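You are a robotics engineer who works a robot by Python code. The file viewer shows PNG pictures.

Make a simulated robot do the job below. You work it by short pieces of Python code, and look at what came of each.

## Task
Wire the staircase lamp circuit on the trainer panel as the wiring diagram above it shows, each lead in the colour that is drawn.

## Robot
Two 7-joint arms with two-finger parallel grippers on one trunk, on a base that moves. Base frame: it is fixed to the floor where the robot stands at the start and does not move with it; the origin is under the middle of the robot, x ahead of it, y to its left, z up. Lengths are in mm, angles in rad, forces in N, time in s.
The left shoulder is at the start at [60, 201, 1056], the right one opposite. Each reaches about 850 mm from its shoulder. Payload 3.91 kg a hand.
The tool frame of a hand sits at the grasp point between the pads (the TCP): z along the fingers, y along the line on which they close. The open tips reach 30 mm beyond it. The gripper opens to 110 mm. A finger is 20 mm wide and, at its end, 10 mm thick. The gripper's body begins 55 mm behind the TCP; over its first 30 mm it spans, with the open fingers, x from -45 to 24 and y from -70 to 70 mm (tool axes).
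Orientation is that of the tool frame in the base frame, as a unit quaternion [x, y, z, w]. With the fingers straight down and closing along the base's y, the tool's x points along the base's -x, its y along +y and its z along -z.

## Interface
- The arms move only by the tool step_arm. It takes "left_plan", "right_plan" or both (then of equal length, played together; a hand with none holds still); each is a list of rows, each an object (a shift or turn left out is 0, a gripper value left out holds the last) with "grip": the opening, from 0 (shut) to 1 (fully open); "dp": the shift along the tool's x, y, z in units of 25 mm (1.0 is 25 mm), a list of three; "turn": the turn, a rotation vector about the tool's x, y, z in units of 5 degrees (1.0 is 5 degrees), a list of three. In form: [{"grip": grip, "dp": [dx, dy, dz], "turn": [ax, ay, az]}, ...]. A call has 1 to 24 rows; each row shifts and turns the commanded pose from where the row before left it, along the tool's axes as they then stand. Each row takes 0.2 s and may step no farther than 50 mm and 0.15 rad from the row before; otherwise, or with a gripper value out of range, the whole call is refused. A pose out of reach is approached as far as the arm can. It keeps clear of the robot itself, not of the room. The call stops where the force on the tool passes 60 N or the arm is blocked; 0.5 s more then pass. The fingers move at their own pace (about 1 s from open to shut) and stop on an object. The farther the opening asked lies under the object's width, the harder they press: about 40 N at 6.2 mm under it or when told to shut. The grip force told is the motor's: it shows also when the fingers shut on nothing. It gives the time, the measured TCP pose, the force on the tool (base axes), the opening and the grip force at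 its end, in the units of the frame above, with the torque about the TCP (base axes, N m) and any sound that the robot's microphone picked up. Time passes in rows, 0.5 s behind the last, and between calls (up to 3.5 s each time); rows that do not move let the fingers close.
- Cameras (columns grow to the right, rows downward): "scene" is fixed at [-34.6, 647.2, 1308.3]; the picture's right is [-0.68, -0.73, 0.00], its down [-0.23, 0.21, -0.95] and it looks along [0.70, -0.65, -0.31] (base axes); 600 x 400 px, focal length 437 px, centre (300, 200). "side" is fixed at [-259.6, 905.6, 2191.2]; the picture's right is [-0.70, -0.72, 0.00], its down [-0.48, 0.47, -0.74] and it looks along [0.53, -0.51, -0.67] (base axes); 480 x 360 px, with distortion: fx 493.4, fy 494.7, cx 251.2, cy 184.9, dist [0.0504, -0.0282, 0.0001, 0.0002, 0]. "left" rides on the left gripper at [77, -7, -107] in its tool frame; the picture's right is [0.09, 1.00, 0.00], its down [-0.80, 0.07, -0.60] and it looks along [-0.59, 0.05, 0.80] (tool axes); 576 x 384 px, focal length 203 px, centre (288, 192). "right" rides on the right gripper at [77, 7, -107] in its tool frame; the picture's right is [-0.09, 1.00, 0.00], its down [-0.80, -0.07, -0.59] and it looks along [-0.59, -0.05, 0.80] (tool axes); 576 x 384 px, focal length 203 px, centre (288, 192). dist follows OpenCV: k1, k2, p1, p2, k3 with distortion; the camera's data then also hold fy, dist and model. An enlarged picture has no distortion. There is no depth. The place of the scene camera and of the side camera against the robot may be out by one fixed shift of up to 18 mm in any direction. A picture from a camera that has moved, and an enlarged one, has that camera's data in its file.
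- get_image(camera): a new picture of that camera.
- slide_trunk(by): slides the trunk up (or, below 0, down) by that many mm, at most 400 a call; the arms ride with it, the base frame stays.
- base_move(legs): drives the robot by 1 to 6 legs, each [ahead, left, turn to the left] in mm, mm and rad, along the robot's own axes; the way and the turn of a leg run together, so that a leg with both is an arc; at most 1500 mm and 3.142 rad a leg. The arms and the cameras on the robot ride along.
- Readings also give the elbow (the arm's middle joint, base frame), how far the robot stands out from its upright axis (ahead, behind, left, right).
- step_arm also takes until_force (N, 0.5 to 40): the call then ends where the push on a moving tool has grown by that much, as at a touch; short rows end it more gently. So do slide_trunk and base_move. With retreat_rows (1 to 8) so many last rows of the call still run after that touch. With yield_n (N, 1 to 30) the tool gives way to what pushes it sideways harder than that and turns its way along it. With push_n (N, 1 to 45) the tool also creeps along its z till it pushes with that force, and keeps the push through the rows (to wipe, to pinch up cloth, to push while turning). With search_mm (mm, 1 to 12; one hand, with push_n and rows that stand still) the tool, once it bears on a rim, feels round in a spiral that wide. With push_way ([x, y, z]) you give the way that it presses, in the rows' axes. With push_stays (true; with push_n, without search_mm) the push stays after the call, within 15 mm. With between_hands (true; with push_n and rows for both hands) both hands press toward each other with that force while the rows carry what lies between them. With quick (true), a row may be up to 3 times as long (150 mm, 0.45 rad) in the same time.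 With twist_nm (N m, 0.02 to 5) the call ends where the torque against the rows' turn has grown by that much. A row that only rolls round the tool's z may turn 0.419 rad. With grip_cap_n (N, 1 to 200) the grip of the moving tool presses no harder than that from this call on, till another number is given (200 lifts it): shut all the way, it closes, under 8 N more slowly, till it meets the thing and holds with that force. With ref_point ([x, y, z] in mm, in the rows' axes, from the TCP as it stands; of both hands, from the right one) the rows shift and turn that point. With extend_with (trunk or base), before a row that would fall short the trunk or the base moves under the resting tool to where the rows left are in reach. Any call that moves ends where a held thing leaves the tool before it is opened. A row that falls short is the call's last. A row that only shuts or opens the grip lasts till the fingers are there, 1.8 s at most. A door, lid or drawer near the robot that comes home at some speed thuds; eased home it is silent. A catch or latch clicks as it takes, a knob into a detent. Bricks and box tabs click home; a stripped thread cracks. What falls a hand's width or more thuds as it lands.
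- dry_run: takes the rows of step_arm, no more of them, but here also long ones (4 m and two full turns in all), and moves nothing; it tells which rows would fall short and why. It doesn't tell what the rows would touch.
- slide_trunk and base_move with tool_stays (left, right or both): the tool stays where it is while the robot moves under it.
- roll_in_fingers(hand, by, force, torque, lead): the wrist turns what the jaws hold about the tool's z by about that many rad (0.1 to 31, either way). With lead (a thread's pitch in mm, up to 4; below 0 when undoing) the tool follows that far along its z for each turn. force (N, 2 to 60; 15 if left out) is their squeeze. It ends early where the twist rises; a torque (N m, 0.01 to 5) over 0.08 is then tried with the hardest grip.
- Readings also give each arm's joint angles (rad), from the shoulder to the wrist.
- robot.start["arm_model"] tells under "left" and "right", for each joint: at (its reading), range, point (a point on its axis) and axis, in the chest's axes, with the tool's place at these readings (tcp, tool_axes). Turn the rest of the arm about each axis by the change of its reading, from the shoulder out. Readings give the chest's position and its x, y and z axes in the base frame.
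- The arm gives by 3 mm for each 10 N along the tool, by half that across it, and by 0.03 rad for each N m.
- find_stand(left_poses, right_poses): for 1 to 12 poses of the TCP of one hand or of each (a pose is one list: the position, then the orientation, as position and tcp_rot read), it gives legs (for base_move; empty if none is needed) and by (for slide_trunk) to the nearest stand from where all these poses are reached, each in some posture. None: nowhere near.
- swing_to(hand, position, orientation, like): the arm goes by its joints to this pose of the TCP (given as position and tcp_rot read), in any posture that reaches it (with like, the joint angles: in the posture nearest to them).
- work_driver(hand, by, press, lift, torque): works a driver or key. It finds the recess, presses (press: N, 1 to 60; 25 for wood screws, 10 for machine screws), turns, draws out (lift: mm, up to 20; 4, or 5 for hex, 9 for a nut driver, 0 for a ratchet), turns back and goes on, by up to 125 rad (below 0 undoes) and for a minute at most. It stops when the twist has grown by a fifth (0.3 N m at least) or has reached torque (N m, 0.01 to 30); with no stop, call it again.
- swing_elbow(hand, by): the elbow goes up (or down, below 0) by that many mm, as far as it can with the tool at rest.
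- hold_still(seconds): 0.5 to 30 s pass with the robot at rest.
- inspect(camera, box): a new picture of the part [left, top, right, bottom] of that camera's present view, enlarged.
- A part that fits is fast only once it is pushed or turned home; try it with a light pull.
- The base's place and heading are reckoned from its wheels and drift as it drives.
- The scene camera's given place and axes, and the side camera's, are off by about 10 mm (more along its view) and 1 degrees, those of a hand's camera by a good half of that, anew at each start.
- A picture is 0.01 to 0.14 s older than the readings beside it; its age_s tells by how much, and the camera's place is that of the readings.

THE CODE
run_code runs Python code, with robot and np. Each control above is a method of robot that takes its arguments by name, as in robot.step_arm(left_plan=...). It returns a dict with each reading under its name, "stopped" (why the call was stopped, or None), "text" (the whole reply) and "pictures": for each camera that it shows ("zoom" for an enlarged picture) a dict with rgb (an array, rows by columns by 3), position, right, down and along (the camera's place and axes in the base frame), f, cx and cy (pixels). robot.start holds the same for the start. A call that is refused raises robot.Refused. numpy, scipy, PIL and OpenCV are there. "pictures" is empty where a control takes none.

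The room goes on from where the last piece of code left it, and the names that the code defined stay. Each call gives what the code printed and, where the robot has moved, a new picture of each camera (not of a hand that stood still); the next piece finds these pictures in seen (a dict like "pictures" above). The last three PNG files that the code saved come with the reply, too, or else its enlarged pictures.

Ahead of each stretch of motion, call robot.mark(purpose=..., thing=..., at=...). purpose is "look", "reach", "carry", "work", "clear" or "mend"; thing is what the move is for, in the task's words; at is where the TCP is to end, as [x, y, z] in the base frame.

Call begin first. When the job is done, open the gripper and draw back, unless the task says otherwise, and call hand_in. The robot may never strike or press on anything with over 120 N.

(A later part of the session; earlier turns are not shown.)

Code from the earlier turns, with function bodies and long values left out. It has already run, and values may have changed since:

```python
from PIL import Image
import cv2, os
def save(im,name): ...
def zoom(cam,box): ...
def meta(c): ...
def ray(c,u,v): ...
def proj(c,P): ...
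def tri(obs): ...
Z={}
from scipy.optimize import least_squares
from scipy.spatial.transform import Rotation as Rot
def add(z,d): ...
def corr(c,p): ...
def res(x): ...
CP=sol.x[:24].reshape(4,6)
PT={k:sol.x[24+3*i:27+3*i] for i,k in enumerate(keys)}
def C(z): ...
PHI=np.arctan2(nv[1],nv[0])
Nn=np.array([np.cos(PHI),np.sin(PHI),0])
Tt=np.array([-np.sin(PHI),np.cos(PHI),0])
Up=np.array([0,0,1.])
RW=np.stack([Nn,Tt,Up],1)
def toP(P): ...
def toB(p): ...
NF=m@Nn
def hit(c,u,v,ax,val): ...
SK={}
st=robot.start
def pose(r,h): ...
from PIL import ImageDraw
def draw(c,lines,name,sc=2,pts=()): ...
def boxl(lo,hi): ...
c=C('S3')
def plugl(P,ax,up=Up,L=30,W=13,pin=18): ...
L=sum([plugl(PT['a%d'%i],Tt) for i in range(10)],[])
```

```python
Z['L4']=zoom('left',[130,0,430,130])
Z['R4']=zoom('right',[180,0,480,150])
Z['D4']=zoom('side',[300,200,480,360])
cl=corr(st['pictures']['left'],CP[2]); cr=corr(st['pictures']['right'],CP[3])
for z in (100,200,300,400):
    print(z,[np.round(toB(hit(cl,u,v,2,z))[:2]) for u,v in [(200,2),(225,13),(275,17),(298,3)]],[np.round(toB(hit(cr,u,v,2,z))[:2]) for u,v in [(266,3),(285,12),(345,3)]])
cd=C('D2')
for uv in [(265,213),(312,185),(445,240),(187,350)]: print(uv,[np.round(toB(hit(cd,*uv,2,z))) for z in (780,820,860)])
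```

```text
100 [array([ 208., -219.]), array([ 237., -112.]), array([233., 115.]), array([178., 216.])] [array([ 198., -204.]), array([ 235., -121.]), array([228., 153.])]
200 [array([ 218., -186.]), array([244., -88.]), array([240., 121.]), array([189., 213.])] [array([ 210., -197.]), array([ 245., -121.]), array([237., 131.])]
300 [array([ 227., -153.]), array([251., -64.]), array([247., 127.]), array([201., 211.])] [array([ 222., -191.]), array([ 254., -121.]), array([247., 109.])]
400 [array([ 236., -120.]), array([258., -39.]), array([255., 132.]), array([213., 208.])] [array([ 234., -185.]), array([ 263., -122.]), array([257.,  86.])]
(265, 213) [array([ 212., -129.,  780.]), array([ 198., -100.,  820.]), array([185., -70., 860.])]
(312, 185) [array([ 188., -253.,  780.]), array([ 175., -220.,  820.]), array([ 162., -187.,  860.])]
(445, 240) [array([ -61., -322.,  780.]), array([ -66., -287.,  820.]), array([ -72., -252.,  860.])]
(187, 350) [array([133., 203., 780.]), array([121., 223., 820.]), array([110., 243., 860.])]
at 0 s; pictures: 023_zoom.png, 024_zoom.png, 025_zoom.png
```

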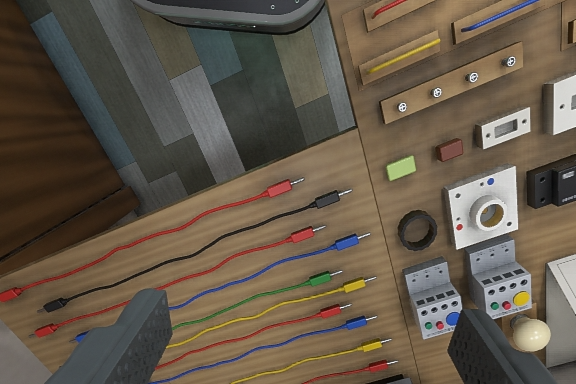

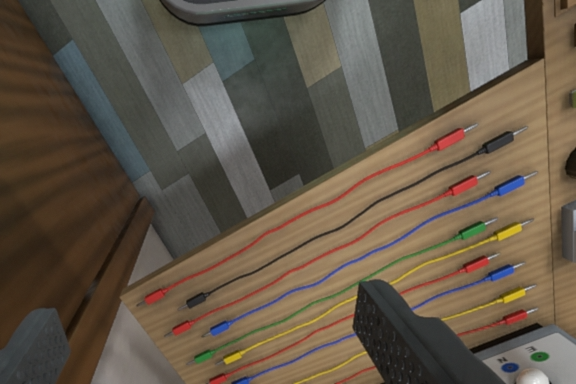

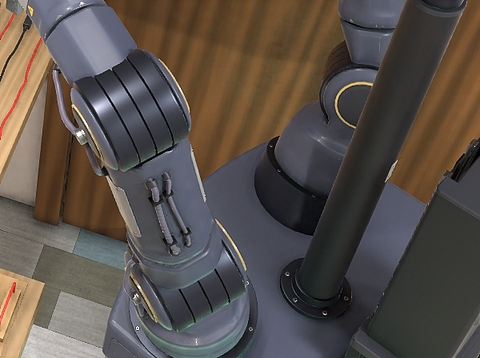

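```python
AM=st['arm_model']
def fk(h,q):
    m=AM[h]; R=np.eye(3); p=np.zeros(3); pts=[];axs=[]
    for i in range(7):
        a=np.array(m['axis'][i]);a/=np.linalg.norm(a); c=np.array(m['point'][i])
        pts.append(R@c+p);axs.append(R@a)
        Ri=Rot.from_rotvec(a*(q[i]-m['at'][i])).as_matrix()
        p=p+R@(c-Ri@c); R=R@Ri
    return R@np.array(m['tcp'])+p,R@np.array(m['tool_axes']).T,np.array(pts),np.array(axs)
def ik(h,p,R,q0,it=60,el=None):
    q=np.array(q0,float); rg=np.array(AM[h]['range'])
    for k in range(it):
        pp,RR,pts,axs=fk(h,q)
        e=np.r_[(p-pp)/200,Rot.from_matrix(R@RR.T).as_rotvec()]
        if np.linalg.norm(e)<1e-3: break
        J=np.vstack([np.cross(axs,pp-pts).T/200,axs.T])
        dq=J.T@np.linalg.solve(J@J.T+1e-3*np.eye(6),e)
        dq*=min(1,0.3/np.abs(dq).max())
        q=np.clip(q+dq,rg[:,0]+.03,rg[:,1]-.03)
    return q,np.linalg.norm(e),pts
TH=np.radians(33)
def Rtool(yaw,th=None):
    # in panel frame; yaw 0 = pointing into the panel, +90 = to the left
    th=TH if th is None else th
    f=np.array([np.cos(np.radians(yaw)),np.sin(np.radians(yaw)),0])
    z=f*np.cos(th)-Up*np.sin(th); x=f*np.sin(th)+Up*np.cos(th)
    return np.stack([x,np.cross(z,x),z],1)
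G=np.array([-10+4.5*np.cos(TH),0,30-4.5*np.sin(TH)])
PL={k:toP(PT[k]) for k in PT if k[0] in 'ab' and k[1].isdigit()}
def test(h,P,yaw,ch):
    R=Rtool(yaw); p=np.array(P)-R@G-ch
    best=None
    q=np.array(AM[h]['at']); p0,R0,_,_=fk(h,q)
    from scipy.spatial.transform import Slerp
    Rm=Rtool(0); pm=np.array([520,120 if h=='left' else -120,-60.])
    q=QH[h]
    for s in np.linspace(0,1,8)[1:]:
        q,e,pts=ik(h,pm+(p-pm)*s,Rtool(yaw*s),q)
    return e,q,pts[3]+ch,pts[5]+ch
QH={}
for h in ('left','right'):
    for r7 in (-2.8,2.8,0):
      for r5 in (0,):
        q0=np.array(AM[h]['at']);q0[6]=r7;q0[5]=0.6;q0[3]=1.9
        q,e,pts=ik(h,np.array([520,120 if h=='left' else -120,-60.]),Rtool(0),q0,200)
        print(h,r7,np.round(q,2),round(e,3),np.round(pts[3]))
```

```text
left -2.8 [-0.54  0.51 -0.26  2.17 -2.41  0.57 -0.66] 0.001 [200. 223. 306.]
left 2.8 [-0.94  0.64 -0.77  2.17  0.42 -0.42  2.97] 0.001 [177. 141. 311.]
left 0 [-0.42  0.5  -0.12  2.17 -2.37  0.61 -0.74] 0.0 [206. 241. 302.]
right -2.8 [-1.3   1.18 -1.39  2.17 -0.7  -0.54 -1.78] 0.0 [142.  36. 226.]
right 2.8 [-0.94  0.64 -0.77  2.17  0.42 -0.42  2.97] 0.001 [ 176. -141.  311.]
right 0 [-0.33  0.5  -0.02  2.17 -2.34  0.65 -0.8 ] 0.0 [ 211. -255.  297.]
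at 0 s; pictures: none, as the robot has not moved
```

```python
def follow(h,q,poses,ch,n=10):
    for P,yaw in poses:
        R=Rtool(yaw); p=np.array(P,float)-R@G-ch
        p0,R0,_,_=fk(h,q); rv=Rot.from_matrix(R@R0.T).as_rotvec()
        for s in np.linspace(0,1,n+1)[1:]:
            q,e,pts=ik(h,p0+(p-p0)*s,Rot.from_rotvec(rv*s).as_matrix()@R0,q)
    return q,e,pts+ch
for n0,t0,z0 in [(100,-190,1056),(100,-190,1120),(130,-200,1056)]:
    ch=np.array([n0,t0,z0]); print('STAND',ch)
    for h,s,pre in (('left',1,'a'),('right',-1,'b')):
        for i,yaw,sk in [(0,60,'oO' if s>0 else 'dC'),(1,80,'u1' if s>0 else 'd1'),(3,90,'sL' if s>0 else 'oO'),(9,90,'lE' if s>0 else 'sE')]:
            q,e,pts=follow(h,AM[h]['at'],[(PL[pre+str(i)]+[0,0,60],s*yaw),(PL[pre+str(i)],s*yaw)],ch)
            print(h,pre+str(i),round(e,3),np.round(q,2),np.round(pts[3]),np.round(pts[5]))
            q,e,pts=follow(h,q,[(PL[pre+str(i)]*[0,1,0]+[620,0,950],0),(SK[sk]-[15,0,0],0)],ch)
            print('    ',sk,round(e,3),np.round(q,2),np.round(pts[3]),np.round(pts[5]))
```

```text
STAND [ 100 -190 1056]
left a0 0.0 [-0.27  1.32 -0.1   1.16 -1.5   1.16 -0.87] [ 474.  -43. 1166.] [ 666. -149.  944.]
     oO 0.0 [-0.8   1.44  0.09  0.53 -1.27  0.95 -1.85] [ 392. -198. 1182.] [ 583. -442. 1143.]
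left a1 0.0 [-0.28  1.39 -0.08  1.01 -1.27  1.43 -0.82] [ 478.  -56. 1145.] [ 686. -171.  944.]
     u1 0.0 [-0.52  1.12 -0.13  1.47 -2.09  0.58 -0.88] [ 423.  -80. 1246.] [ 583. -212. 1012.]
left a3 0.0 [-0.36  1.36 -0.02  1.16 -1.14  1.57 -0.58] [ 468.  -75. 1162.] [ 639. -216.  944.]
     sL 0.0 [-0.26  0.59 -0.32  1.68 -2.52  0.14 -0.77] [ 341.   62. 1336.] [ 583.   32. 1141.]
left a9 0.0 [-0.49  1.2   0.06  1.83 -1.04  1.45 -0.07] [ 435.  -87. 1224.] [ 457. -223.  944.]
     lE 0.001 [-0.02  0.87 -0.07  1.71 -2.83  0.47 -0.54] [ 415.   81. 1265.] [ 583.    9. 1011.]
right b0 0.0 [-0.21  1.29  0.    1.23 -1.61  1.22 -0.83] [ 476. -360. 1169.] [ 653. -237.  944.]
     dC 0.001 [ 0.23  0.84  0.15  1.7  -2.83  0.45 -0.74] [ 402. -524. 1250.] [ 583. -432. 1013.]
right b1 0.0 [-0.22  1.38  0.02  1.03 -1.37  1.47 -0.79] [ 482. -345. 1144.] [ 684. -215.  944.]
     d1 0.0 [-0.1   0.89 -0.06  1.7  -2.69  0.5  -0.62] [ 420. -440. 1264.] [ 583. -352. 1013.]
right b3 0.0 [-0.17  1.25  0.03  1.32 -1.32  1.5  -0.57] [ 474. -379. 1176.] [ 641. -255.  943.]
     oO 0.0 [ 0.06  0.55  0.02  1.67 -2.17  0.19 -1.29] [ 335. -500. 1323.] [ 583. -442. 1143.]
right b9 0.0 [-0.22  1.07  0.06  2.04 -1.32  1.4  -0.02] [ 448. -385. 1231.] [ 454. -262.  944.]
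     sE 0.0 [-0.45  1.17  0.5   1.11 -1.81  1.   -1.6 ] [ 439. -311. 1228.] [ 583.  -48. 1141.]
STAND [ 100 -190 1120]
left a0 0.0 [-0.25  1.47 -0.14  1.06 -1.51  1.12 -0.81] [ 484.  -56. 1180.] [ 666. -149.  944.]
     oO 0.0 [-0.65  1.55  0.54  0.6  -1.82  1.03 -1.71] [ 428. -177. 1198.] [ 583. -442. 1143.]
left a1 0.0 [-0.26  1.55 -0.11  0.9  -1.27  1.38 -0.78] [ 485.  -66. 1158.] [ 686. -171.  944.]
     u1 0.0 [-0.14  1.31  0.36  1.43 -2.37  0.88 -1.05] [ 481.   -3. 1220.] [ 583. -212. 1012.]
left a3 0.0 [-0.34  1.52 -0.06  1.06 -1.14  1.51 -0.55] [ 477.  -88. 1177.] [ 639. -216.  944.]
     sL 0.0 [-0.09  0.7  -0.17  1.72 -2.8   0.3  -0.55] [ 376.   80. 1370.] [ 583.   32. 1141.]
left a9 0.0 [-0.48  1.38  0.01  1.74 -1.08  1.36 -0.02] [ 452. -111. 1235.] [ 457. -223.  944.]
     lE 0.001 [ 0.26  1.04  0.24  1.66 -2.83  0.63 -0.8 ] [ 440.  139. 1256.] [ 583.    9. 1011.]
right b0 0.0 [-0.19  1.44 -0.05  1.14 -1.62  1.17 -0.76] [ 487. -346. 1185.] [ 653. -237.  944.]
     dC 0.0 [ 0.52  1.06  0.49  1.66 -2.83  0.6  -1.06] [ 414. -585. 1226.] [ 583. -432. 1013.]
right b1 0.0 [-0.2   1.53 -0.01  0.93 -1.37  1.42 -0.76] [ 489. -333. 1158.] [ 684. -215.  944.]
     d1 0.0 [ 0.26  1.09  0.35  1.66 -2.72  0.71 -0.95] [ 448. -517. 1241.] [ 583. -352. 1013.]
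right b3 0.0 [-0.15  1.4  -0.02  1.22 -1.32  1.43 -0.52] [ 488. -365. 1191.] [ 641. -255.  943.]
     oO 0.0 [ 0.53  0.77  0.62  1.7  -2.33  0.49 -1.45] [ 361. -587. 1308.] [ 583. -442. 1143.]
right b9 0.0 [-0.22  1.27 -0.01  1.94 -1.37  1.32  0.06] [ 473. -360. 1239.] [ 454. -262.  944.]
     sE 0.0 [-0.26  1.38  0.84  1.15 -2.19  1.16 -1.57] [ 479. -335. 1210.] [ 583.  -48. 1141.]
STAND [ 130 -200 1056]
left a0 0.0 [-0.28  1.25 -0.1   1.33 -1.54  1.15 -0.77] [ 497.  -45. 1186.] [ 666. -149.  944.]
     oO 0.001 [-0.75  1.32  0.26  0.79 -1.52  1.   -1.67] [ 428. -180. 1211.] [ 583. -442. 1143.]
left a1 0.0 [-0.29  1.32 -0.07  1.19 -1.29  1.4  -0.71] [ 502.  -56. 1168.] [ 686. -171.  944.]
     u1 0.0 [-0.36  1.07  0.1   1.61 -2.21  0.76 -0.91] [ 465.  -42. 1246.] [ 583. -212. 1012.]
left a3 0.0 [-0.36  1.3  -0.02  1.32 -1.14  1.53 -0.49] [ 493.  -77. 1181.] [ 639. -216.  944.]
     sL 0.0 [-0.21  0.51 -0.28  1.8  -2.63  0.19 -0.7 ] [ 350.   69. 1345.] [ 583.   32. 1141.]
left a9 0.0 [-0.51  1.18  0.07  1.94 -1.04  1.41  0.01] [ 461.  -98. 1230.] [ 457. -223.  944.]
     lE 0.001 [ 0.11  0.81  0.06  1.83 -2.83  0.55 -0.63] [ 432.  105. 1267.] [ 583.    9. 1011.]
right b0 0.0 [-0.24  1.25  0.01  1.36 -1.62  1.25 -0.73] [ 500. -368. 1182.] [ 653. -237.  944.]
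     dC 0.001 [ 0.26  0.8   0.2   1.82 -2.83  0.54 -0.75] [ 422. -541. 1257.] [ 583. -432. 1013.]
right b1 0.0 [-0.25  1.33  0.04  1.18 -1.37  1.48 -0.69] [ 507. -354. 1160.] [ 684. -215.  944.]
     d1 0.0 [-0.11  0.86 -0.05  1.82 -2.7   0.59 -0.6 ] [ 443. -450. 1274.] [ 583. -352. 1013.]
right b3 0.0 [-0.19  1.21  0.04  1.44 -1.31  1.5  -0.47] [ 500. -387. 1188.] [ 641. -255.  943.]
     oO 0.0 [ 0.16  0.5   0.19  1.79 -2.21  0.29 -1.28] [ 346. -528. 1327.] [ 583. -442. 1143.]
right b9 0.0 [-0.27  1.09  0.07  2.11 -1.28  1.39  0.07] [ 477. -381. 1231.] [ 454. -262.  944.]
     sE 0.0 [-0.44  1.16  0.58  1.2  -1.87  1.09 -1.53] [ 468. -325. 1230.] [ 583.  -48. 1141.]
at 0 s; pictures: none, as the robot has not moved
```

```python
x,y,hd=st['robot x, y, heading']
tgt=toB([115,-175,0])[:2]; ph=PHI-hd
d=np.array([[np.cos(hd),np.sin(hd)],[-np.sin(hd),np.cos(hd)]])@(tgt-[x,y])
V=np.array([[np.sin(ph),-(1-np.cos(ph))],[1-np.cos(ph),np.sin(ph)]])/ph
leg=np.linalg.solve(V,d); print(leg,ph)
rp=np.array(st['right_position'])-[x,y,0]
robot.mark(purpose='reach',thing='leads and trainer panel',at=(Rot.from_rotvec([0,0,ph]).apply(rp)+[tgt[0],tgt[1],0]).round().tolist())
last=robot.base_move(legs=[[float(leg[0]),float(leg[1]),float(ph)]])
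print(last['text'])
```

```text
[ 152.09048229 -150.51796415] 0.42891473168604943
clock: 2.0
left_position: [470.9, 225.3, 1218.1]
left_tcp_rot: [-0.207, 0.978, 0.0, -0.002]
left_wrist_force: [0.4, -0.1, -0.4]
left_wrist_torque: [-0.02, 0.0, 0.05]
left_gripper_width: 110.1
left_gripper_force: 0.1
left_joint angles: [-0.353, 0.161, 0.028, 1.382, -0.332, 1.726, 0.349]
left_elbow: [159.6, 205.2, 1376.2]
right_position: [624.0, -64.2, 1241.0]
right_tcp_rot: [-0.205, 0.979, -0.001, -0.002]
right_wrist_force: [-0.1, -0.1, -0.1]
right_wrist_torque: [-0.02, 0.02, 0.04]
right_gripper_width: 110.2
right_gripper_force: 0.1
right_joint angles: [-0.354, 0.314, 0.208, 1.189, -0.37, 1.822, 0.497]
right_elbow: [439.2, -303.2, 1368.4]
trunk travel left (down, up): [-500.0, 90.0]
robot x, y, heading: [182.2, -113.1, 0.418]
stands out: [477.0, 287.0, 371.0, 356.0]
chest position: [183.4, -113.3, 1055.1]
chest axes: [[0.9147, 0.4042, -0.0018], [-0.4042, 0.9147, 0.0], [0.0017, 0.0007, 1.0]]
at 2 s; pictures: scene, right, left, side
```

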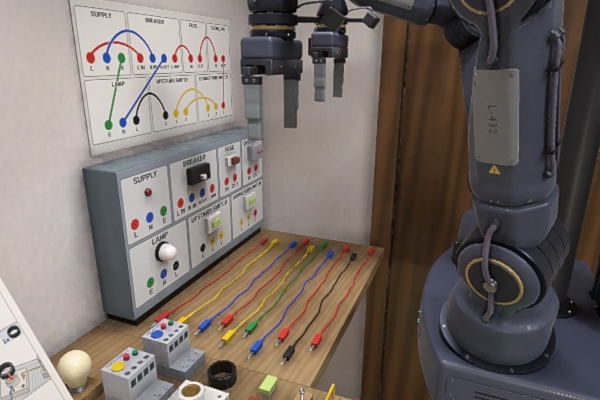

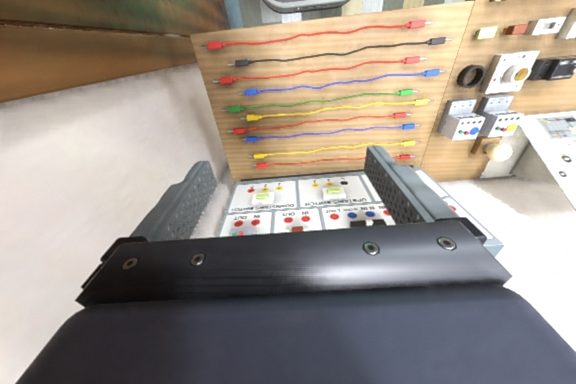

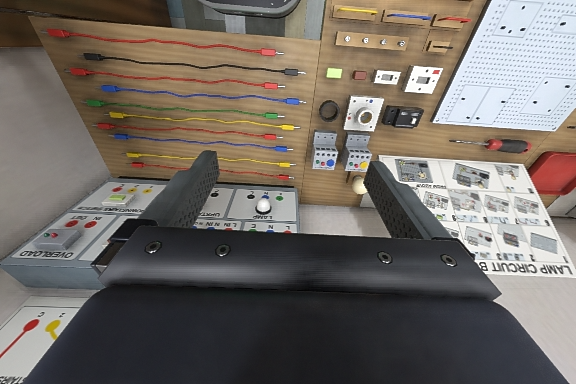

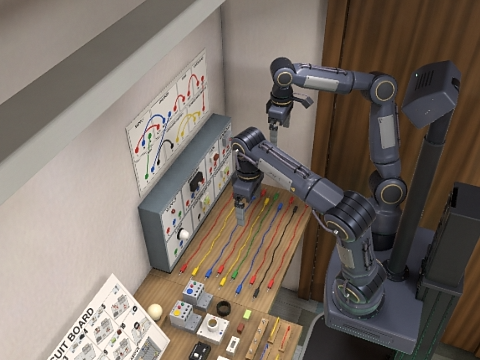

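```python
from scipy.spatial import ConvexHull
from scipy.signal import fftconvolve
COL=dict(zip(range(10),['red','yellow','blue','red','yellow','green','blue','red','black','red']))
SCOL=dict(sL='red',sN='blue',sE='green',lE='green',lN='blue',lL='black',uC='black',u1='yellow',u2='yellow',bLI='red',bNI='blue',bNO='blue',bLO='red',fI='red',fO='red',oI='red',oO='red',d1='yellow',d2='yellow',dC='red')
def cmask(rgb,col):
    hsv=cv2.cvtColor(cv2.GaussianBlur(rgb.astype(np.uint8),(3,3),0),cv2.COLOR_RGB2HSV).astype(float)
    H,S,V=hsv[...,0],hsv[...,1]/255,hsv[...,2]/255
    if col=='red': return ((H<7)|(H>168))&(S>.36)&(V>.15)
    if col=='yellow': return (H>20)&(H<34)&(S>.55)&(V>.25)
    if col=='blue': return (H>100)&(H<128)&(S>.45)&(V>.15)
    if col=='green': return (H>50)&(H<88)&(S>.35)&(V>.12)
    if col=='black': return (S<.3)&(V<.5)|(V<.13)
def plugpts(P,ax,up=Up):
    ax=np.array(ax,float)/np.linalg.norm(ax); y=np.cross(up,ax);y/=np.linalg.norm(y);z=np.cross(ax,y);M=np.stack([ax,y,z],1)
    r=1.3; o=[]
    for s in np.array(np.meshgrid([-1,1],[-1,1],[-1,1])).reshape(3,-1).T:
        c=s*(np.array([15,6,6])-r)
        for d in [(1,0,0),(0,1,0),(0,0,1),(.7,.7,0),(0,.7,.7),(.7,0,.7),(.58,.58,.58)]: o.append(c+s*np.array(d)*r)
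    a=np.linspace(0,2*np.pi,12,endpoint=False)
    rel=np.vstack([np.c_[np.full(12,-15),3.6*np.cos(a),3.6*np.sin(a)],np.c_[np.full(12,-23),2.6*np.cos(a),2.6*np.sin(a)]])
    return [np.array(o)@M.T+P,rel@M.T+P]
def discpts(P,r=10):
    a=np.linspace(0,2*np.pi,32,endpoint=False)
    return [np.array(P)+np.outer(np.cos(a),Tt)*r+np.outer(np.sin(a),Up)*r]
def sil(c,parts):
    m=np.zeros(c['rgb'].shape[:2],np.uint8)
    for p in parts:
        q=proj(c,p); cv2.fillConvexPoly(m,np.round((q[ConvexHull(q).vertices]-.5)*16).astype(np.int32),255,cv2.LINE_8,4)
    return m>0
def match(c,parts,mask,P,rad_mm=9):
    sc=c['f']/((np.array(P)-c['position'])@c['along'])
    T=sil(c,parts)
    if T.sum()<20: return None
    k=max(2,int(2.5*sc)); D=cv2.dilate(T.astype(np.uint8),cv2.getStructuringElement(cv2.MORPH_ELLIPSE,(2*k+1,2*k+1)))>0
    W=T*1.0-(D&~T)*1.0
    ys,xs=np.nonzero(D); y0,y1,x0,x1=ys.min(),ys.max()+1,xs.min(),xs.max()+1
    r=int(rad_mm*sc)+1
    Mp=np.pad(mask*1.0,r)[y0:y1+2*r,x0:x1+2*r]
    cc=fftconvolve(Mp,W[y0:y1,x0:x1][::-1,::-1],'valid')/T.sum()
    j,i=np.unravel_index(cc.argmax(),cc.shape)
    w=np.clip(cc-(cc.max()-0.04),0,None); yy,xx=np.mgrid[:cc.shape[0],:cc.shape[1]]
    w*=(np.hypot(yy-j,xx-i)<2.5*sc)
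    d=np.array([(w*xx).sum()/w.sum()-r,(w*yy).sum()/w.sum()-r])
    return proj(c,P)+d,float(cc.max())
def sockmask(rgb,col):
    m=cmask(rgb,col).astype(np.uint8)
    cs,_=cv2.findContours(m,cv2.RETR_EXTERNAL,cv2.CHAIN_APPROX_SIMPLE); o=m.copy()
    for c_ in cs:
        hl=cv2.convexHull(c_)
        if cv2.contourArea(c_)>0.85*cv2.contourArea(hl): cv2.drawContours(o,[c_],-1,1,-1)
    return o>0
SIZE={'scene':(600,400),'side':(480,360),'left':(576,384),'right':(576,384)}
HE={'left':np.zeros(6),'right':np.zeros(6)}; FC={'scene':CP[0].copy(),'side':CP[1].copy()}
def fix(c,he=None):
    cam=c['cam']
    if cam in FC: return corr(c,FC[cam] if he is None else he)
    e=HE[cam] if he is None else he
    return corr(c,np.r_[c['Rt']@e[:3],c['Rt']@e[3:]])
def tag(c,cam,r):
    c=dict(c);c['cam']=cam
    if cam in HE: c['pt']=np.array(r[cam+'_position'],float); c['Rt']=RT(c,cam)
    return c
# the tool's axes follow from the camera's given axes (finer than the rounded quaternion)
CA={}
for h in HE:
    c=st['pictures'][h]; A=np.stack([c['right'],c['down'],c['along']],1)
    c2=seen[h]; A2=np.stack([c2['right'],c2['down'],c2['along']],1)
    M=pose(st,h)[1].as_matrix().T@A+pose(last,h)[1].as_matrix().T@A2
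    CA[h]=Rot.from_matrix(M/2).as_matrix(); print(h,np.round(CA[h].T,4),pose(st,h)[1].inv().apply(c['position']-pose(st,h)[0]),pose(last,h)[1].inv().apply(c2['position']-pose(last,h)[0]))
def RT(c,h): return Rot.from_matrix(np.stack([c['right'],c['down'],c['along']],1)@CA[h].T).as_matrix()
def full(cam): return tag(robot.get_image(camera=cam)['pictures'][cam],cam,last)
def zbox(cam,box): return tag(zoom(cam,[float(b) for b in box]),cam,last)
def zaround(cam,pts,pad=8,minw=100,base=None):
    b=fix(base if base is not None else full(cam)); q=proj(b,np.array(pts).reshape(-1,3)); W,H=SIZE[cam]
    lo=q.min(0)-pad;hi=q.max(0)+pad; w=max(hi[0]-lo[0],(hi[1]-lo[1])*W/H,minw); hh=w*H/W; w=min(w,W);hh=min(hh,H)
    m=(lo+hi)/2; x0=np.clip(m[0]-w/2,0,W-w);y0=np.clip(m[1]-hh/2,0,H-hh)
    return zbox(cam,[int(x0),int(y0),min(W,int(x0)+int(np.ceil(w))),min(H,int(y0)+int(np.ceil(hh)))])
r=robot.get_image(camera='left'); print(r.keys())
OBS=[]
def detect(c,keys,WP,thr=0.72,rad=9,log=True,show=None):
    cf=fix(c); out={}; ms={}; pts=[]
    for k in keys:
        P=WP[k]; q=proj(cf,P); Hh,Ww=c['rgb'].shape[:2]
        if (P-cf['position'])@cf['along']<30 or not(10<q[0]<Ww-10 and 10<q[1]<Hh-10): continue
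        if k in SCOL:
            parts=discpts(P); mk=('s',SCOL[k]); ms.setdefault(mk,sockmask(c['rgb'],SCOL[k]))
        else:
            parts=plugpts(P,AX[k]); mk=COL[int(k[1])]; ms.setdefault(mk,cmask(c['rgb'],mk))
        m=match(cf,parts,ms[mk],P,rad)
        if m and m[1]>thr: out[k]=m
    if show:
        im=Image.fromarray(c['rgb'].astype(np.uint8)); d=ImageDraw.Draw(im)
        for k,(uv,s) in out.items():
            for p in (discpts(WP[k]) if k in SCOL else plugpts(WP[k],AX[k])):
                q=proj(cf,p)+uv-proj(cf,WP[k])-.5; q=q[ConvexHull(q).vertices]; d.line([tuple(x) for x in np.vstack([q,q[:1]])],fill=(255,255,255))
        im.save(show)
    return out
WP={k:PT[k].copy() for k in PL}; WP.update({k:toB(SK[k]) for k in SK})
AX={k:(Tt if k[0]=='a' else -Tt) for k in PL}
for h,i in (('left',2),('right',3)):
    R=pose(st,h)[1].as_matrix(); HE[h]=np.r_[R.T@CP[i,:3],R.T@CP[i,3:]]
groups=[['a%d'%i for i in range(5)],['a%d'%i for i in range(5,10)],['b%d'%i for i in range(5)],['b%d'%i for i in range(5,10)],['sL','sN','sE','lE','lN','lL'],['bLI','bNI','bNO','bLO','uC','u1','u2'],['fI','fO','oI','oO','d1','d2','dC']]
IM1={}
for cam in SIZE:
    b=full(cam)
    for gi,g in enumerate(groups):
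        c=zaround(cam,[WP[k] for k in g],14,base=b); IM1[cam,gi]=c
        o=detect(c,g,WP,thr=.5,rad=14,show='d_%s%d.png'%(cam,gi)); print(cam,gi,{k:(np.round(v[0]-proj(fix(c),WP[k])).tolist(),round(v[1],2)) for k,v in o.items()})
def sheet(names,out,cols=3,sz=(480,320)):
    im=Image.new('RGB',(sz[0]*cols,sz[1]*((len(names)+cols-1)//cols)))
    for i,n in enumerate(names): im.paste(Image.open(n).resize(sz),(sz[0]*(i%cols),sz[1]*(i//cols)))
    im.save(out)
for cam in ('scene','left','right'): sheet(['d_%s%d.png'%(cam,g) for g in range(7)],'sh_%s.png'%cam)
```

```text
left [[ 8.760e-02  9.962e-01  5.000e-04]
 [-7.993e-01  7.060e-02 -5.968e-01]
 [-5.945e-01  5.190e-02  8.024e-01]] [  77.02218551   -6.4        -105.39275563] [  77.51963852   -5.55749982 -107.20200483]
right [[-0.0857  0.9963 -0.0013]
 [-0.8006 -0.0697 -0.5952]
 [-0.5931 -0.05    0.8036]] [  79.62788194    7.94097212 -105.84097212] [  77.66737727    8.04334828 -105.27437037]
dict_keys(['stopped', 'text', 'taken', 'pictures'])
scene 0 {'a0': ([1.0, 4.0], 0.65), 'a2': ([2.0, 2.0], 0.81), 'a3': ([2.0, 1.0], 0.85), 'a4': ([2.0, 1.0], 0.86)}
scene 1 {'a5': ([3.0, -1.0], 0.79), 'a6': ([1.0, 1.0], 0.81), 'a7': ([2.0, 1.0], 0.84), 'a8': ([-1.0, 3.0], 0.73), 'a9': ([2.0, 2.0], 0.86)}
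scene 2 {'b0': ([-1.0, 1.0], 0.86), 'b1': ([-1.0, 2.0], 0.86), 'b2': ([-1.0, 2.0], 0.8), 'b3': ([1.0, 0.0], 0.86), 'b4': ([1.0, 1.0], 0.84)}
scene 3 {'b5': ([-1.0, 2.0], 0.78), 'b6': ([-0.0, 2.0], 0.79), 'b7': ([0.0, 1.0], 0.87), 'b8': ([-1.0, 2.0], 0.68), 'b9': ([-1.0, 2.0], 0.88)}
scene 4 {'sL': ([1.0, 1.0], 0.96), 'sN': ([1.0, 2.0], 0.96), 'sE': ([0.0, 1.0], 0.94), 'lE': ([1.0, 1.0], 0.94), 'lN': ([0.0, 0.0], 0.95), 'lL': ([0.0, 0.0], 0.91)}
scene 5 {'bLI': ([1.0, 2.0], 0.96), 'bNI': ([0.0, 2.0], 0.94), 'bNO': ([1.0, 1.0], 0.92), 'bLO': ([0.0, 1.0], 0.97), 'uC': ([-1.0, 1.0], 0.76), 'u1': ([-0.0, 1.0], 0.93), 'u2': ([0.0, 1.0], 0.95)}
scene 6 {'fI': ([1.0, 0.0], 0.96), 'fO': ([1.0, 1.0], 0.95), 'oI': ([0.0, 0.0], 0.94), 'oO': ([0.0, 1.0], 0.97), 'd1': ([-0.0, 2.0], 0.9), 'd2': ([1.0, 0.0], 0.91), 'dC': ([-0.0, 1.0], 0.93)}
side 0 {'a0': ([-1.0, 1.0], 0.85), 'a1': ([2.0, 1.0], 0.9), 'a2': ([0.0, 0.0], 0.78), 'a3': ([0.0, 0.0], 0.83), 'a4': ([-0.0, 0.0], 0.89)}
side 1 {'a5': ([1.0, -0.0], 0.77), 'a6': ([-1.0, 1.0], 0.77), 'a7': ([0.0, 1.0], 0.81), 'a8': ([-0.0, 3.0], 0.78), 'a9': ([1.0, 2.0], 0.83)}
side 2 {'b3': ([2.0, 2.0], 0.9), 'b4': ([3.0, 2.0], 0.88)}
side 3 {'b5': ([2.0, 3.0], 0.75), 'b6': ([2.0, 3.0], 0.77), 'b7': ([3.0, 2.0], 0.87), 'b8': ([2.0, 2.0], 0.68)}
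side 4 {'sL': ([0.0, 0.0], 0.96), 'sN': ([0.0, 0.0], 0.89), 'sE': ([0.0, 0.0], 0.88), 'lE': ([0.0, 0.0], 0.86), 'lN': ([-0.0, 0.0], 0.82)}
side 5 {'bLI': ([1.0, 0.0], 0.94), 'bNI': ([1.0, 1.0], 0.81), 'bLO': ([1.0, 1.0], 0.84), 'uC': ([1.0, -0.0], 0.66), 'u1': ([1.0, 2.0], 0.79), 'u2': ([1.0, 1.0], 0.87)}
side 6 {'fI': ([3.0, -1.0], 0.89), 'fO': ([3.0, -1.0], 0.92), 'oI': ([3.0, -1.0], 0.92), 'd1': ([2.0, 1.0], 0.87), 'd2': ([3.0, -0.0], 0.85), 'dC': ([2.0, 1.0], 0.86)}
left 0 {'a0': ([-13.0, 4.0], 0.88), 'a1': ([-14.0, 2.0], 0.93), 'a2': ([-15.0, 4.0], 0.86), 'a3': ([-15.0, 5.0], 0.89), 'a4': ([-16.0, 6.0], 0.92)}
left 1 {'a5': ([-14.0, 4.0], 0.85), 'a6': ([-14.0, 6.0], 0.83), 'a7': ([-14.0, 5.0], 0.87), 'a8': ([-14.0, 6.0], 0.92), 'a9': ([-14.0, 5.0], 0.94)}
left 2 {'b0': ([-13.0, 1.0], 0.88), 'b1': ([-12.0, 1.0], 0.92), 'b2': ([-12.0, 0.0], 0.86), 'b3': ([-13.0, -0.0], 0.91), 'b4': ([-14.0, -0.0], 0.93)}
left 3 {'b5': ([-9.0, -0.0], 0.83), 'b6': ([-12.0, 1.0], 0.83), 'b7': ([-12.0, 0.0], 0.91), 'b8': ([-11.0, 1.0], 0.85), 'b9': ([-11.0, 1.0], 0.92)}
left 4 {'lE': ([-17.0, 5.0], 0.96), 'lN': ([-16.0, 4.0], 0.58), 'lL': ([-17.0, 4.0], 0.87)}
left 5 {}
left 6 {'oI': ([-24.0, 0.0], 0.92), 'oO': ([-23.0, -0.0], 0.91), 'd1': ([-16.0, 0.0], 0.95), 'd2': ([-19.0, 0.0], 0.95), 'dC': ([-17.0, 0.0], 0.95)}
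right 0 {'a0': ([-19.0, 5.0], 0.84), 'a1': ([-20.0, 4.0], 0.89), 'a2': ([-21.0, 7.0], 0.8), 'a3': ([-20.0, 7.0], 0.86), 'a4': ([-23.0, 9.0], 0.89)}
right 1 {'a5': ([-19.0, 7.0], 0.8), 'a6': ([-21.0, 10.0], 0.79), 'a7': ([-21.0, 10.0], 0.87), 'a8': ([-20.0, 11.0], 0.82), 'a9': ([-21.0, 11.0], 0.9)}
right 2 {'b0': ([-16.0, 2.0], 0.88), 'b1': ([-15.0, 2.0], 0.94), 'b2': ([-14.0, 2.0], 0.84), 'b3': ([-14.0, 1.0], 0.92), 'b4': ([-15.0, 2.0], 0.94)}
right 3 {'b5': ([-11.0, 1.0], 0.85), 'b6': ([-14.0, 3.0], 0.84), 'b7': ([-13.0, 3.0], 0.92), 'b8': ([-12.0, 3.0], 0.89), 'b9': ([-12.0, 4.0], 0.93)}
right 4 {}
right 5 {'bLI': ([-33.0, 4.0], 0.52), 'bNI': ([-26.0, 3.0], 0.95), 'bNO': ([-28.0, 4.0], 0.96), 'bLO': ([-25.0, 3.0], 0.96), 'uC': ([-21.0, 5.0], 0.89), 'u1': ([-20.0, 4.0], 0.94), 'u2': ([-20.0, 3.0], 0.93)}
right 6 {'fI': ([-27.0, 3.0], 0.96), 'fO': ([-28.0, 2.0], 0.96), 'oI': ([-26.0, 2.0], 0.94), 'oO': ([-25.0, 1.0], 0.94), 'd1': ([-20.0, 2.0], 0.94), 'd2': ([-22.0, 2.0], 0.95), 'dC': ([-20.0, 2.0], 0.97)}
at 2 s; pictures: sh_scene.png, sh_left.png, sh_right.png
```

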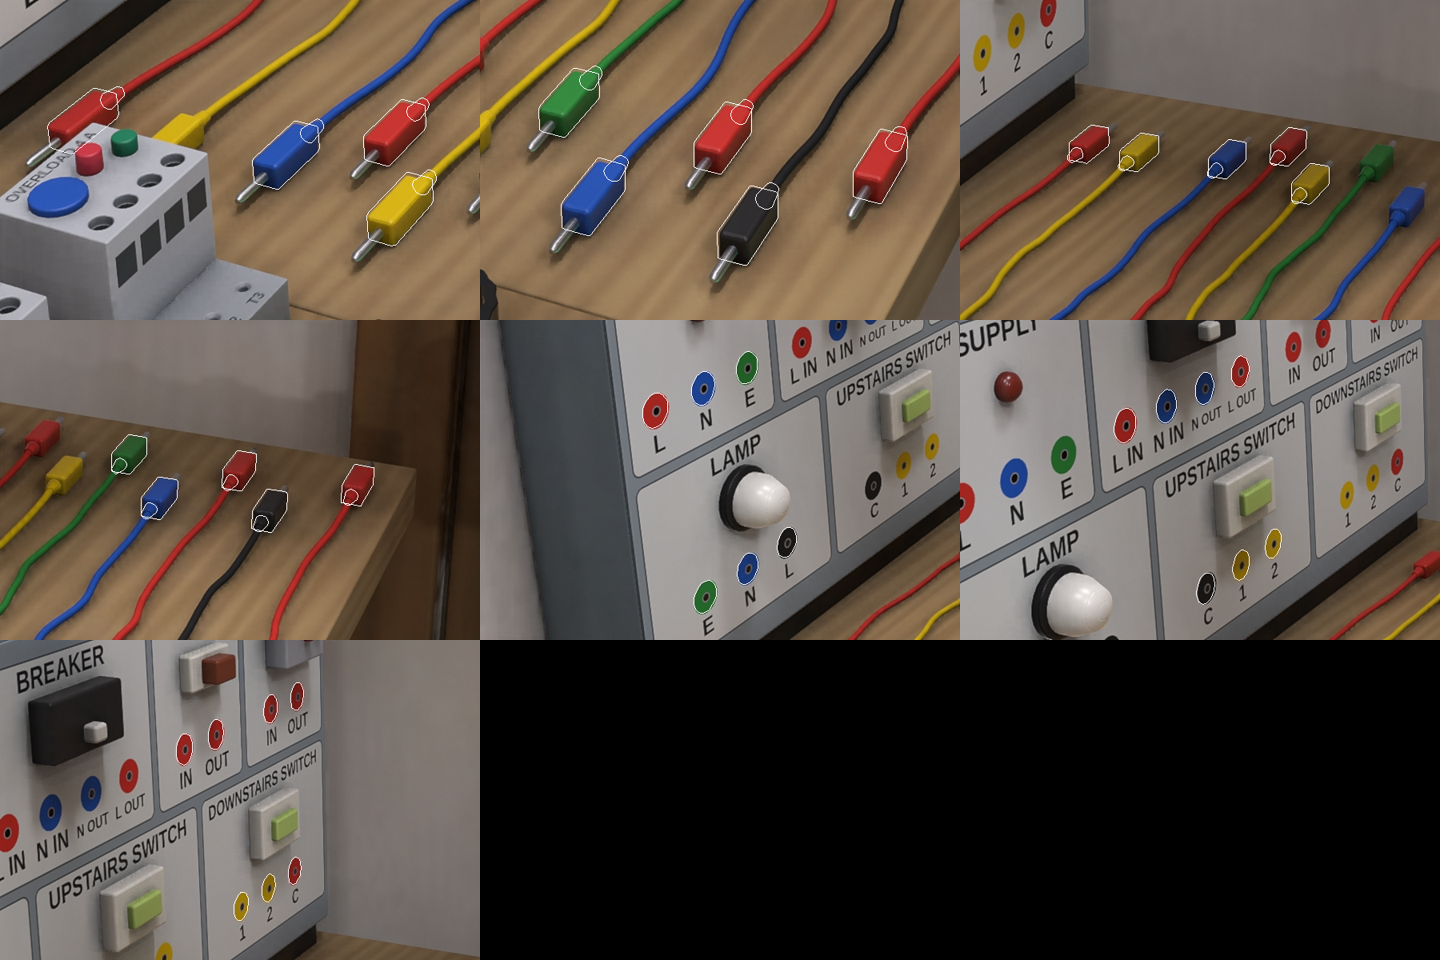

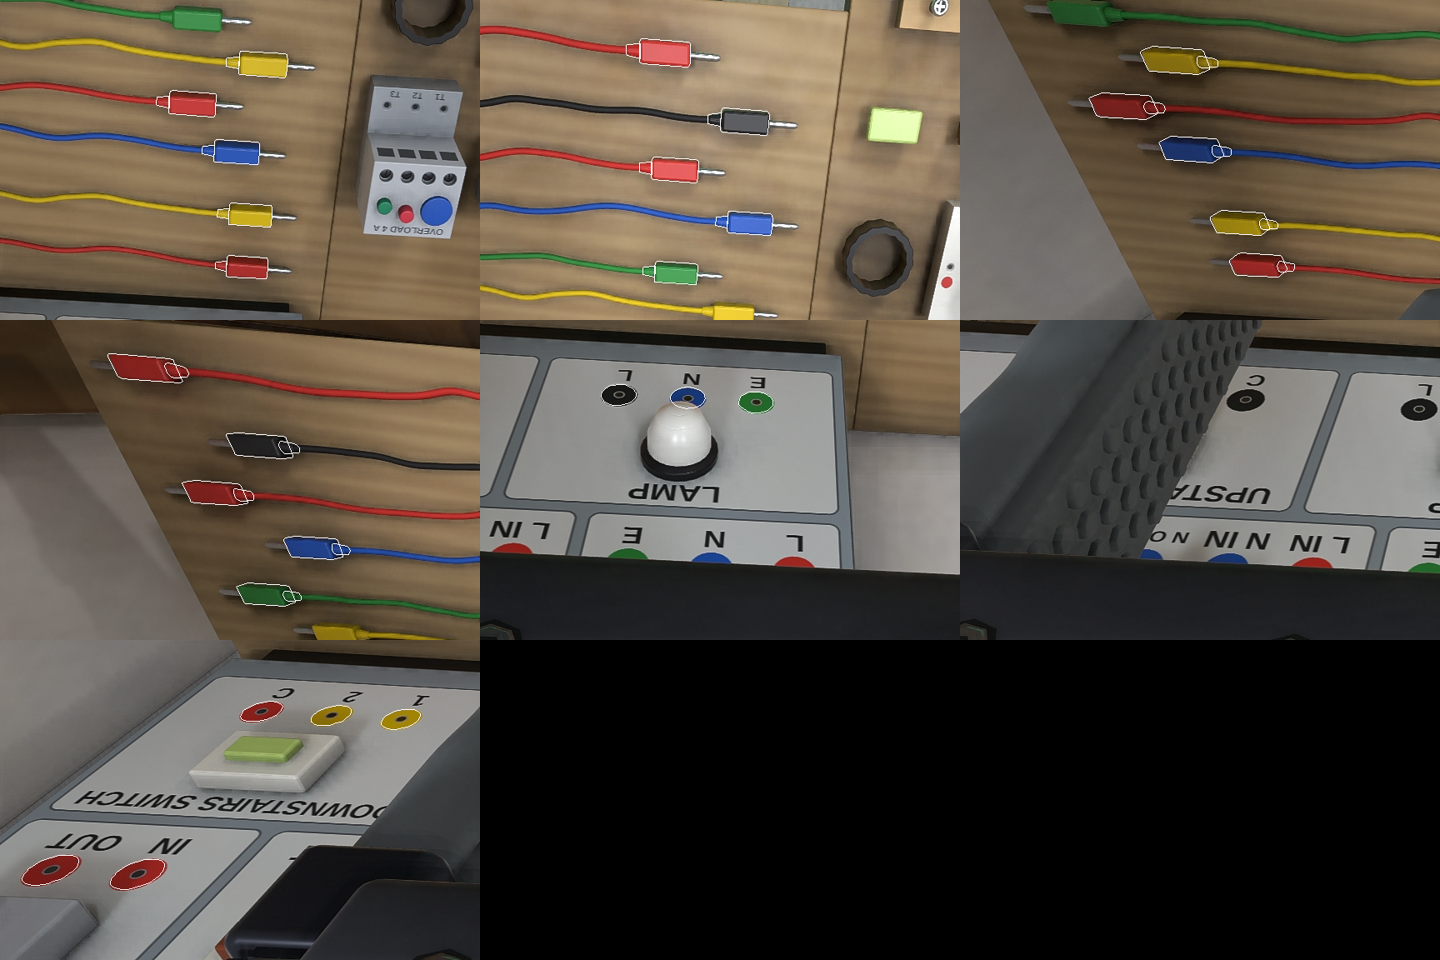

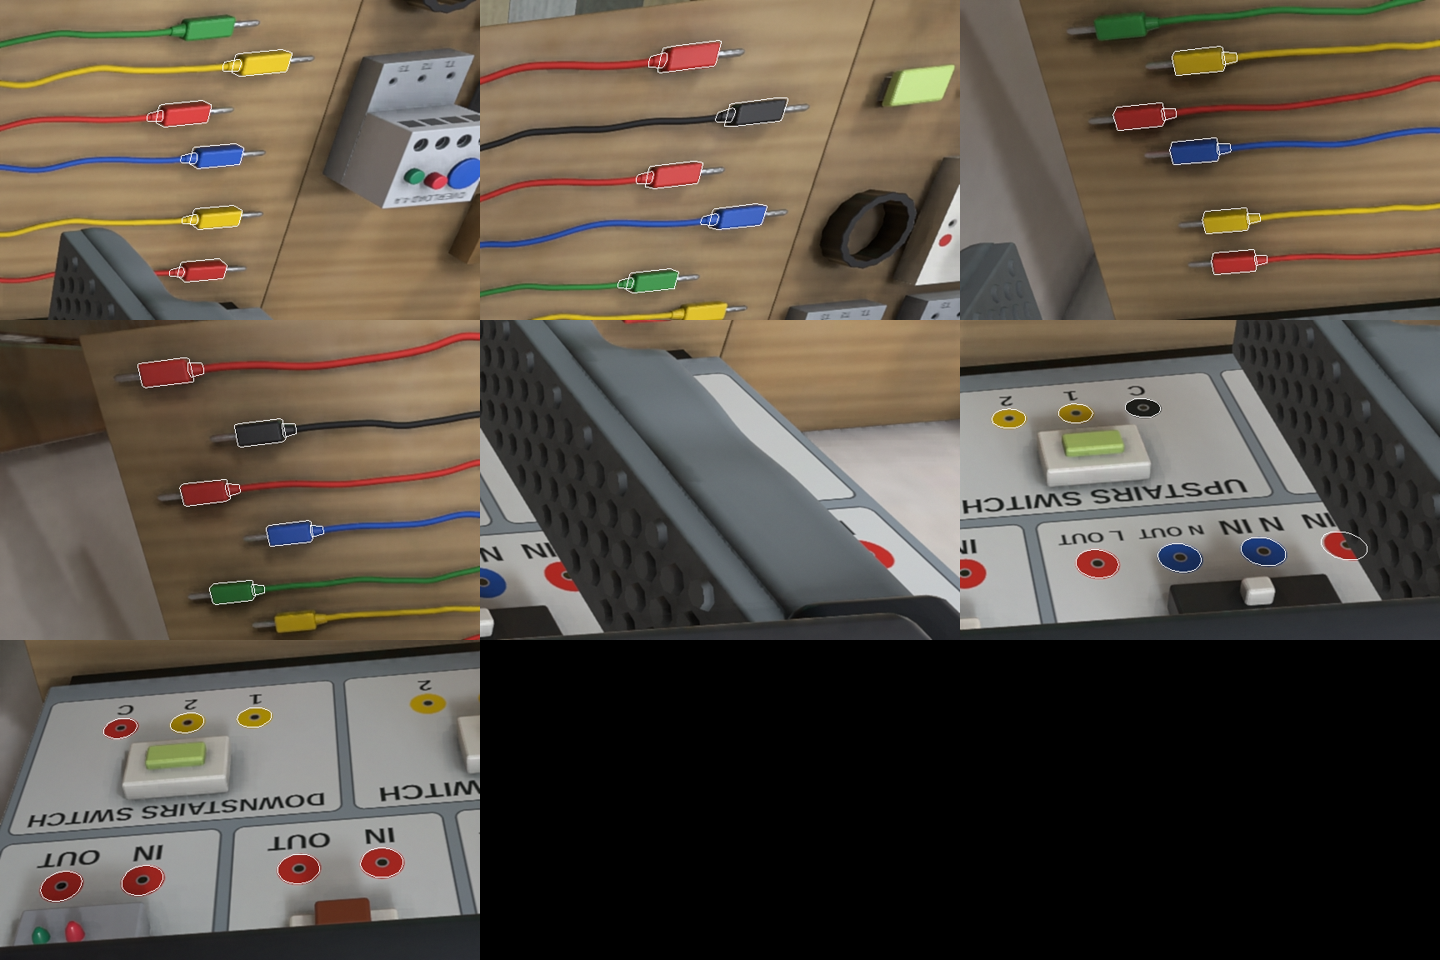

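```python
MOUNT={'left':np.array([77,-7,-107.]),'right':np.array([77,7,-107.])}
VIEWS=[]   # dict(cam, pose id, picture meta, {key:uv})
def addview(c,o,pid):
    VIEWS.append(dict(c={k:v for k,v in c.items() if k!='rgb'},o={k:np.array(v[0]) for k,v in o.items()},pid=pid))
for (cam,gi),c in IM1.items():
    o=detect(c,groups[gi],WP,thr=.74,rad=14)
    if cam=='left': o.pop('lN',None)
    if o: addview(c,o,cam+'1' if cam in HE else None)
KEYS=list(WP)
FIN={'left':[],'right':[]}  # (picture meta, kind, data)
def camtool(c,e):
    h=c['cam']; A=Rot.from_rotvec(e[3:]).as_matrix()@CA[h]
    return dict(position=MOUNT[h]+e[:3],right=A[:,0],down=A[:,1],along=A[:,2],f=c['f'],cx=c['cx'],cy=c['cy'])
def toworld(ct,p,R):
    d=dict(ct); d['position']=p+R@ct['position']
    for k in ('right','down','along'): d[k]=R@ct[k]
    return d
def toolpose(c):
    # mean of the TCP reading and of the camera's given place
    return (c['pt']+c['position']-c['Rt']@MOUNT[c['cam']])/2,c['Rt']
def fix(c,he=None):
    cam=c['cam']
    if cam in FC: return corr(c,FC[cam] if he is None else he)
    d=toworld(camtool(c,HE[cam] if he is None else he),*toolpose(c)); d['rgb']=c.get('rgb'); d['cam']=cam
    return d
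def BA(verbose=True):
    global PERR
    pids=sorted({v['pid'] for v in VIEWS if v['pid']}); ki={k:i for i,k in enumerate(KEYS)}
    sk=[ki[k] for k in SCOL]; pl=[ki[k] for k in KEYS if k not in SCOL]
    up=[ki[k] for k in SCOL if k[0] in 'sbfo']; lo=[ki[k] for k in SCOL if k[0] in 'lud']
    pairs=[('sL','sN'),('sN','sE'),('lE','lN'),('lN','lL'),('uC','u1'),('u1','u2'),('bLI','bNI'),('bNI','bNO'),('bNO','bLO'),('fI','fO'),('oI','oO'),('d1','d2'),('d2','dC')]
    n0=24+6*len(pids)
    def res(x):
        cp=dict(zip(['scene','side','left','right'],x[:24].reshape(4,6))); pe=dict(zip(pids,x[24:n0].reshape(-1,6))); X=x[n0+1:].reshape(-1,3); ph=x[n0]
        r=[]
        for v in VIEWS:
            c=v['c']
            if c['cam'] in FC: cf=corr(c,cp[c['cam']])
            else:
                p,R=toolpose(c); e=pe[v['pid']]; cf=toworld(camtool(c,cp[c['cam']]),p+e[:3],Rot.from_rotvec(e[3:]).as_matrix()@R)
            P=X[[ki[k] for k in v['o']]]; dz=(P-cf['position'])@cf['along']
            sg=np.hypot(0.6,0.25*c['f']/dz)
            r.append(((proj(cf,P)-np.array(list(v['o'].values())))/sg[:,None]).ravel())
        for k,e in cp.items():
            s=(12,0.015) if k in FC else (3.5,0.007); r+= [e[:3]/s[0],e[3:]/s[1]]
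        for e in pe.values(): r+=[e[:3]/0.9,e[3:]/0.002]
        nn=X[sk]@[np.cos(ph),np.sin(ph),0]; r+=[(nn-nn.mean())/.15]
        for g in (up,lo,pl): r.append((X[g,2]-X[g,2].mean())/.4)
        dd=np.array([np.linalg.norm(X[ki[a]]-X[ki[b]]) for a,b in pairs]); r.append((dd-dd.mean())/.15)
        for h in FIN:
            for c,kind,dat in FIN[h]:
                ct=camtool(c,cp[h])
                if kind=='line':
                    A,B,uv,sg=dat; a,b=proj(ct,A),proj(ct,B); d=(b-a)/np.linalg.norm(b-a); r.append([(d[0]*(uv[1]-a[1])-d[1]*(uv[0]-a[0]))/sg])
                else:
                    A,uv,sg=dat; r.append((proj(ct,A)-uv)/sg)
        return np.concatenate(r)
    x0=np.concatenate([FC['scene'],FC['side'],HE['left'],HE['right']]+[PERR.get(p,np.zeros(6)) for p in pids]+[[PHI]]+[WP[k] for k in KEYS])
    s=least_squares(res,x0,x_scale='jac',loss='soft_l1',f_scale=2,max_nfev=30)
    x=s.x
    for k,e in zip(['scene','side','left','right'],x[:24].reshape(4,6)): (FC if k in FC else HE)[k]=e.copy()
    PERR=dict(zip(pids,x[24:n0].reshape(-1,6)))
    for k,P in zip(KEYS,x[n0+1:].reshape(-1,3)): WP[k]=P.copy()
    setframe(x[n0])
    sd=np.sqrt(np.diag(np.linalg.inv(s.jac.T@s.jac)))
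    if verbose:
        np.set_printoptions(suppress=True,precision=4,linewidth=150)
        print('rms',np.sqrt(np.mean(s.fun**2)),'phi',np.degrees(PHI)); print(x[:24].reshape(4,6)); print('sd',sd[12:24].reshape(2,6),sd[n0+1:n0+4])
        print({k:np.round(np.r_[v[:3]@RW,v[3:]*1000],1).tolist() for k,v in PERR.items()})
PERR={}
def setframe(ph):
    global PHI,Nn,Tt,RW,NF
    PHI=ph;Nn=np.array([np.cos(PHI),np.sin(PHI),0]);Tt=np.array([-np.sin(PHI),np.cos(PHI),0]);RW=np.stack([Nn,Tt,Up],1)
    NF=np.mean([WP[k]@Nn for k in SCOL])
    for k in AX: AX[k]=Tt if k[0]=='a' else -Tt
BA()
for k in KEYS: print(k,np.round(toP(WP[k]),1))
def fingerl(w):
    return list(boxl((-10,w/2,-45),(10,w/2+10,30)))+list(boxl((-10,-w/2-10,-45),(10,-w/2,30)))
FZ={}
for h in HE:
    for j,box in enumerate([[120,140,270,240],[335,135,485,235]]):
        c=zbox(h,box);FZ[h,j]=c; ct=camtool(c,HE[h]);ct['rgb']=c['rgb']; draw(ct,fingerl(110),'f_%s%d.png'%(h,j),1)
sheet(['f_left0.png','f_left1.png','f_right0.png','f_right1.png'],'sh.png',2,(576,384))
```

```text
rms 0.27499058500948154 phi 24.533280750727066
[[  0.5329   3.1935 -10.2022  -0.0089   0.0024  -0.0112]
 [  1.6311  -0.4187  -2.5523   0.001   -0.0033   0.007 ]
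 [  3.2292  -0.1201  -0.7858   0.0038  -0.0003   0.0093]
 [ -2.8815  -0.0148  -0.2332  -0.0074  -0.0004  -0.0068]]
sd [[2.8157 2.5558 2.5285 0.0024 0.0024 0.0048]
 [3.003  2.9164 2.5155 0.0023 0.0027 0.0048]] [3.5336 3.2835 4.7102]
{'left1': [-0.2, -0.0, 0.1, -0.2, -0.2, -0.6], 'right1': [0.2, -0.0, 0.0, 0.5, 0.3, 0.5]}
a0 [767.   11.2 809.4]
a2 [676.   -0.7 809.4]
a3 [644.  -31.  809.5]
a4 [615.1  13.1 809.4]
a5 [589.8 -29.2 809.5]
a6 [553.2  20.6 809.4]
a7 [523.6 -31.  809.6]
a8 [493.3  13.1 809.3]
a9 [460.8 -37.9 809.5]
a1 [723.2  10.9 809.5]
b0 [ 753.8 -411.6  809.4]
b1 [ 721.3 -411.7  809.5]
b2 [ 670.2 -423.2  809.3]
b3 [ 644.1 -453.8  809.4]
b4 [ 613.4 -409.5  809.4]
b5 [ 588.9 -451.5  809.3]
b6 [ 554.1 -401.8  809.3]
b7 [ 523.7 -453.9  809.4]
b8 [ 493.5 -409.3  809.5]
b9 [ 456.9 -460.7  809.5]
sL [ 794.6   25.9 1008.5]
sN [ 794.6  -14.3 1008.5]
sE [ 794.6  -54.5 1008.6]
lE [794.6   2.4 878.1]
lN [794.7 -37.8 878.1]
lL [794.6 -78.  878.1]
uC [ 794.7 -178.   878. ]
u1 [ 794.6 -218.2  878.1]
u2 [ 794.6 -258.4  878.2]
bLI [ 794.6 -109.6 1008.6]
bNI [ 794.6 -149.8 1008.6]
bNO [ 794.6 -190.  1008.6]
bLO [ 794.6 -230.2 1008.6]
fI [ 794.6 -295.6 1008.6]
fO [ 794.7 -335.8 1008.7]
oI [ 794.6 -412.1 1008.6]
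oO [ 794.6 -452.3 1008.6]
d1 [ 794.6 -360.9  878.2]
d2 [ 794.6 -401.1  878.2]
dC [ 794.7 -441.3  878.1]
at 2 s; pictures: f_right0.png, f_right1.png, sh.png
```

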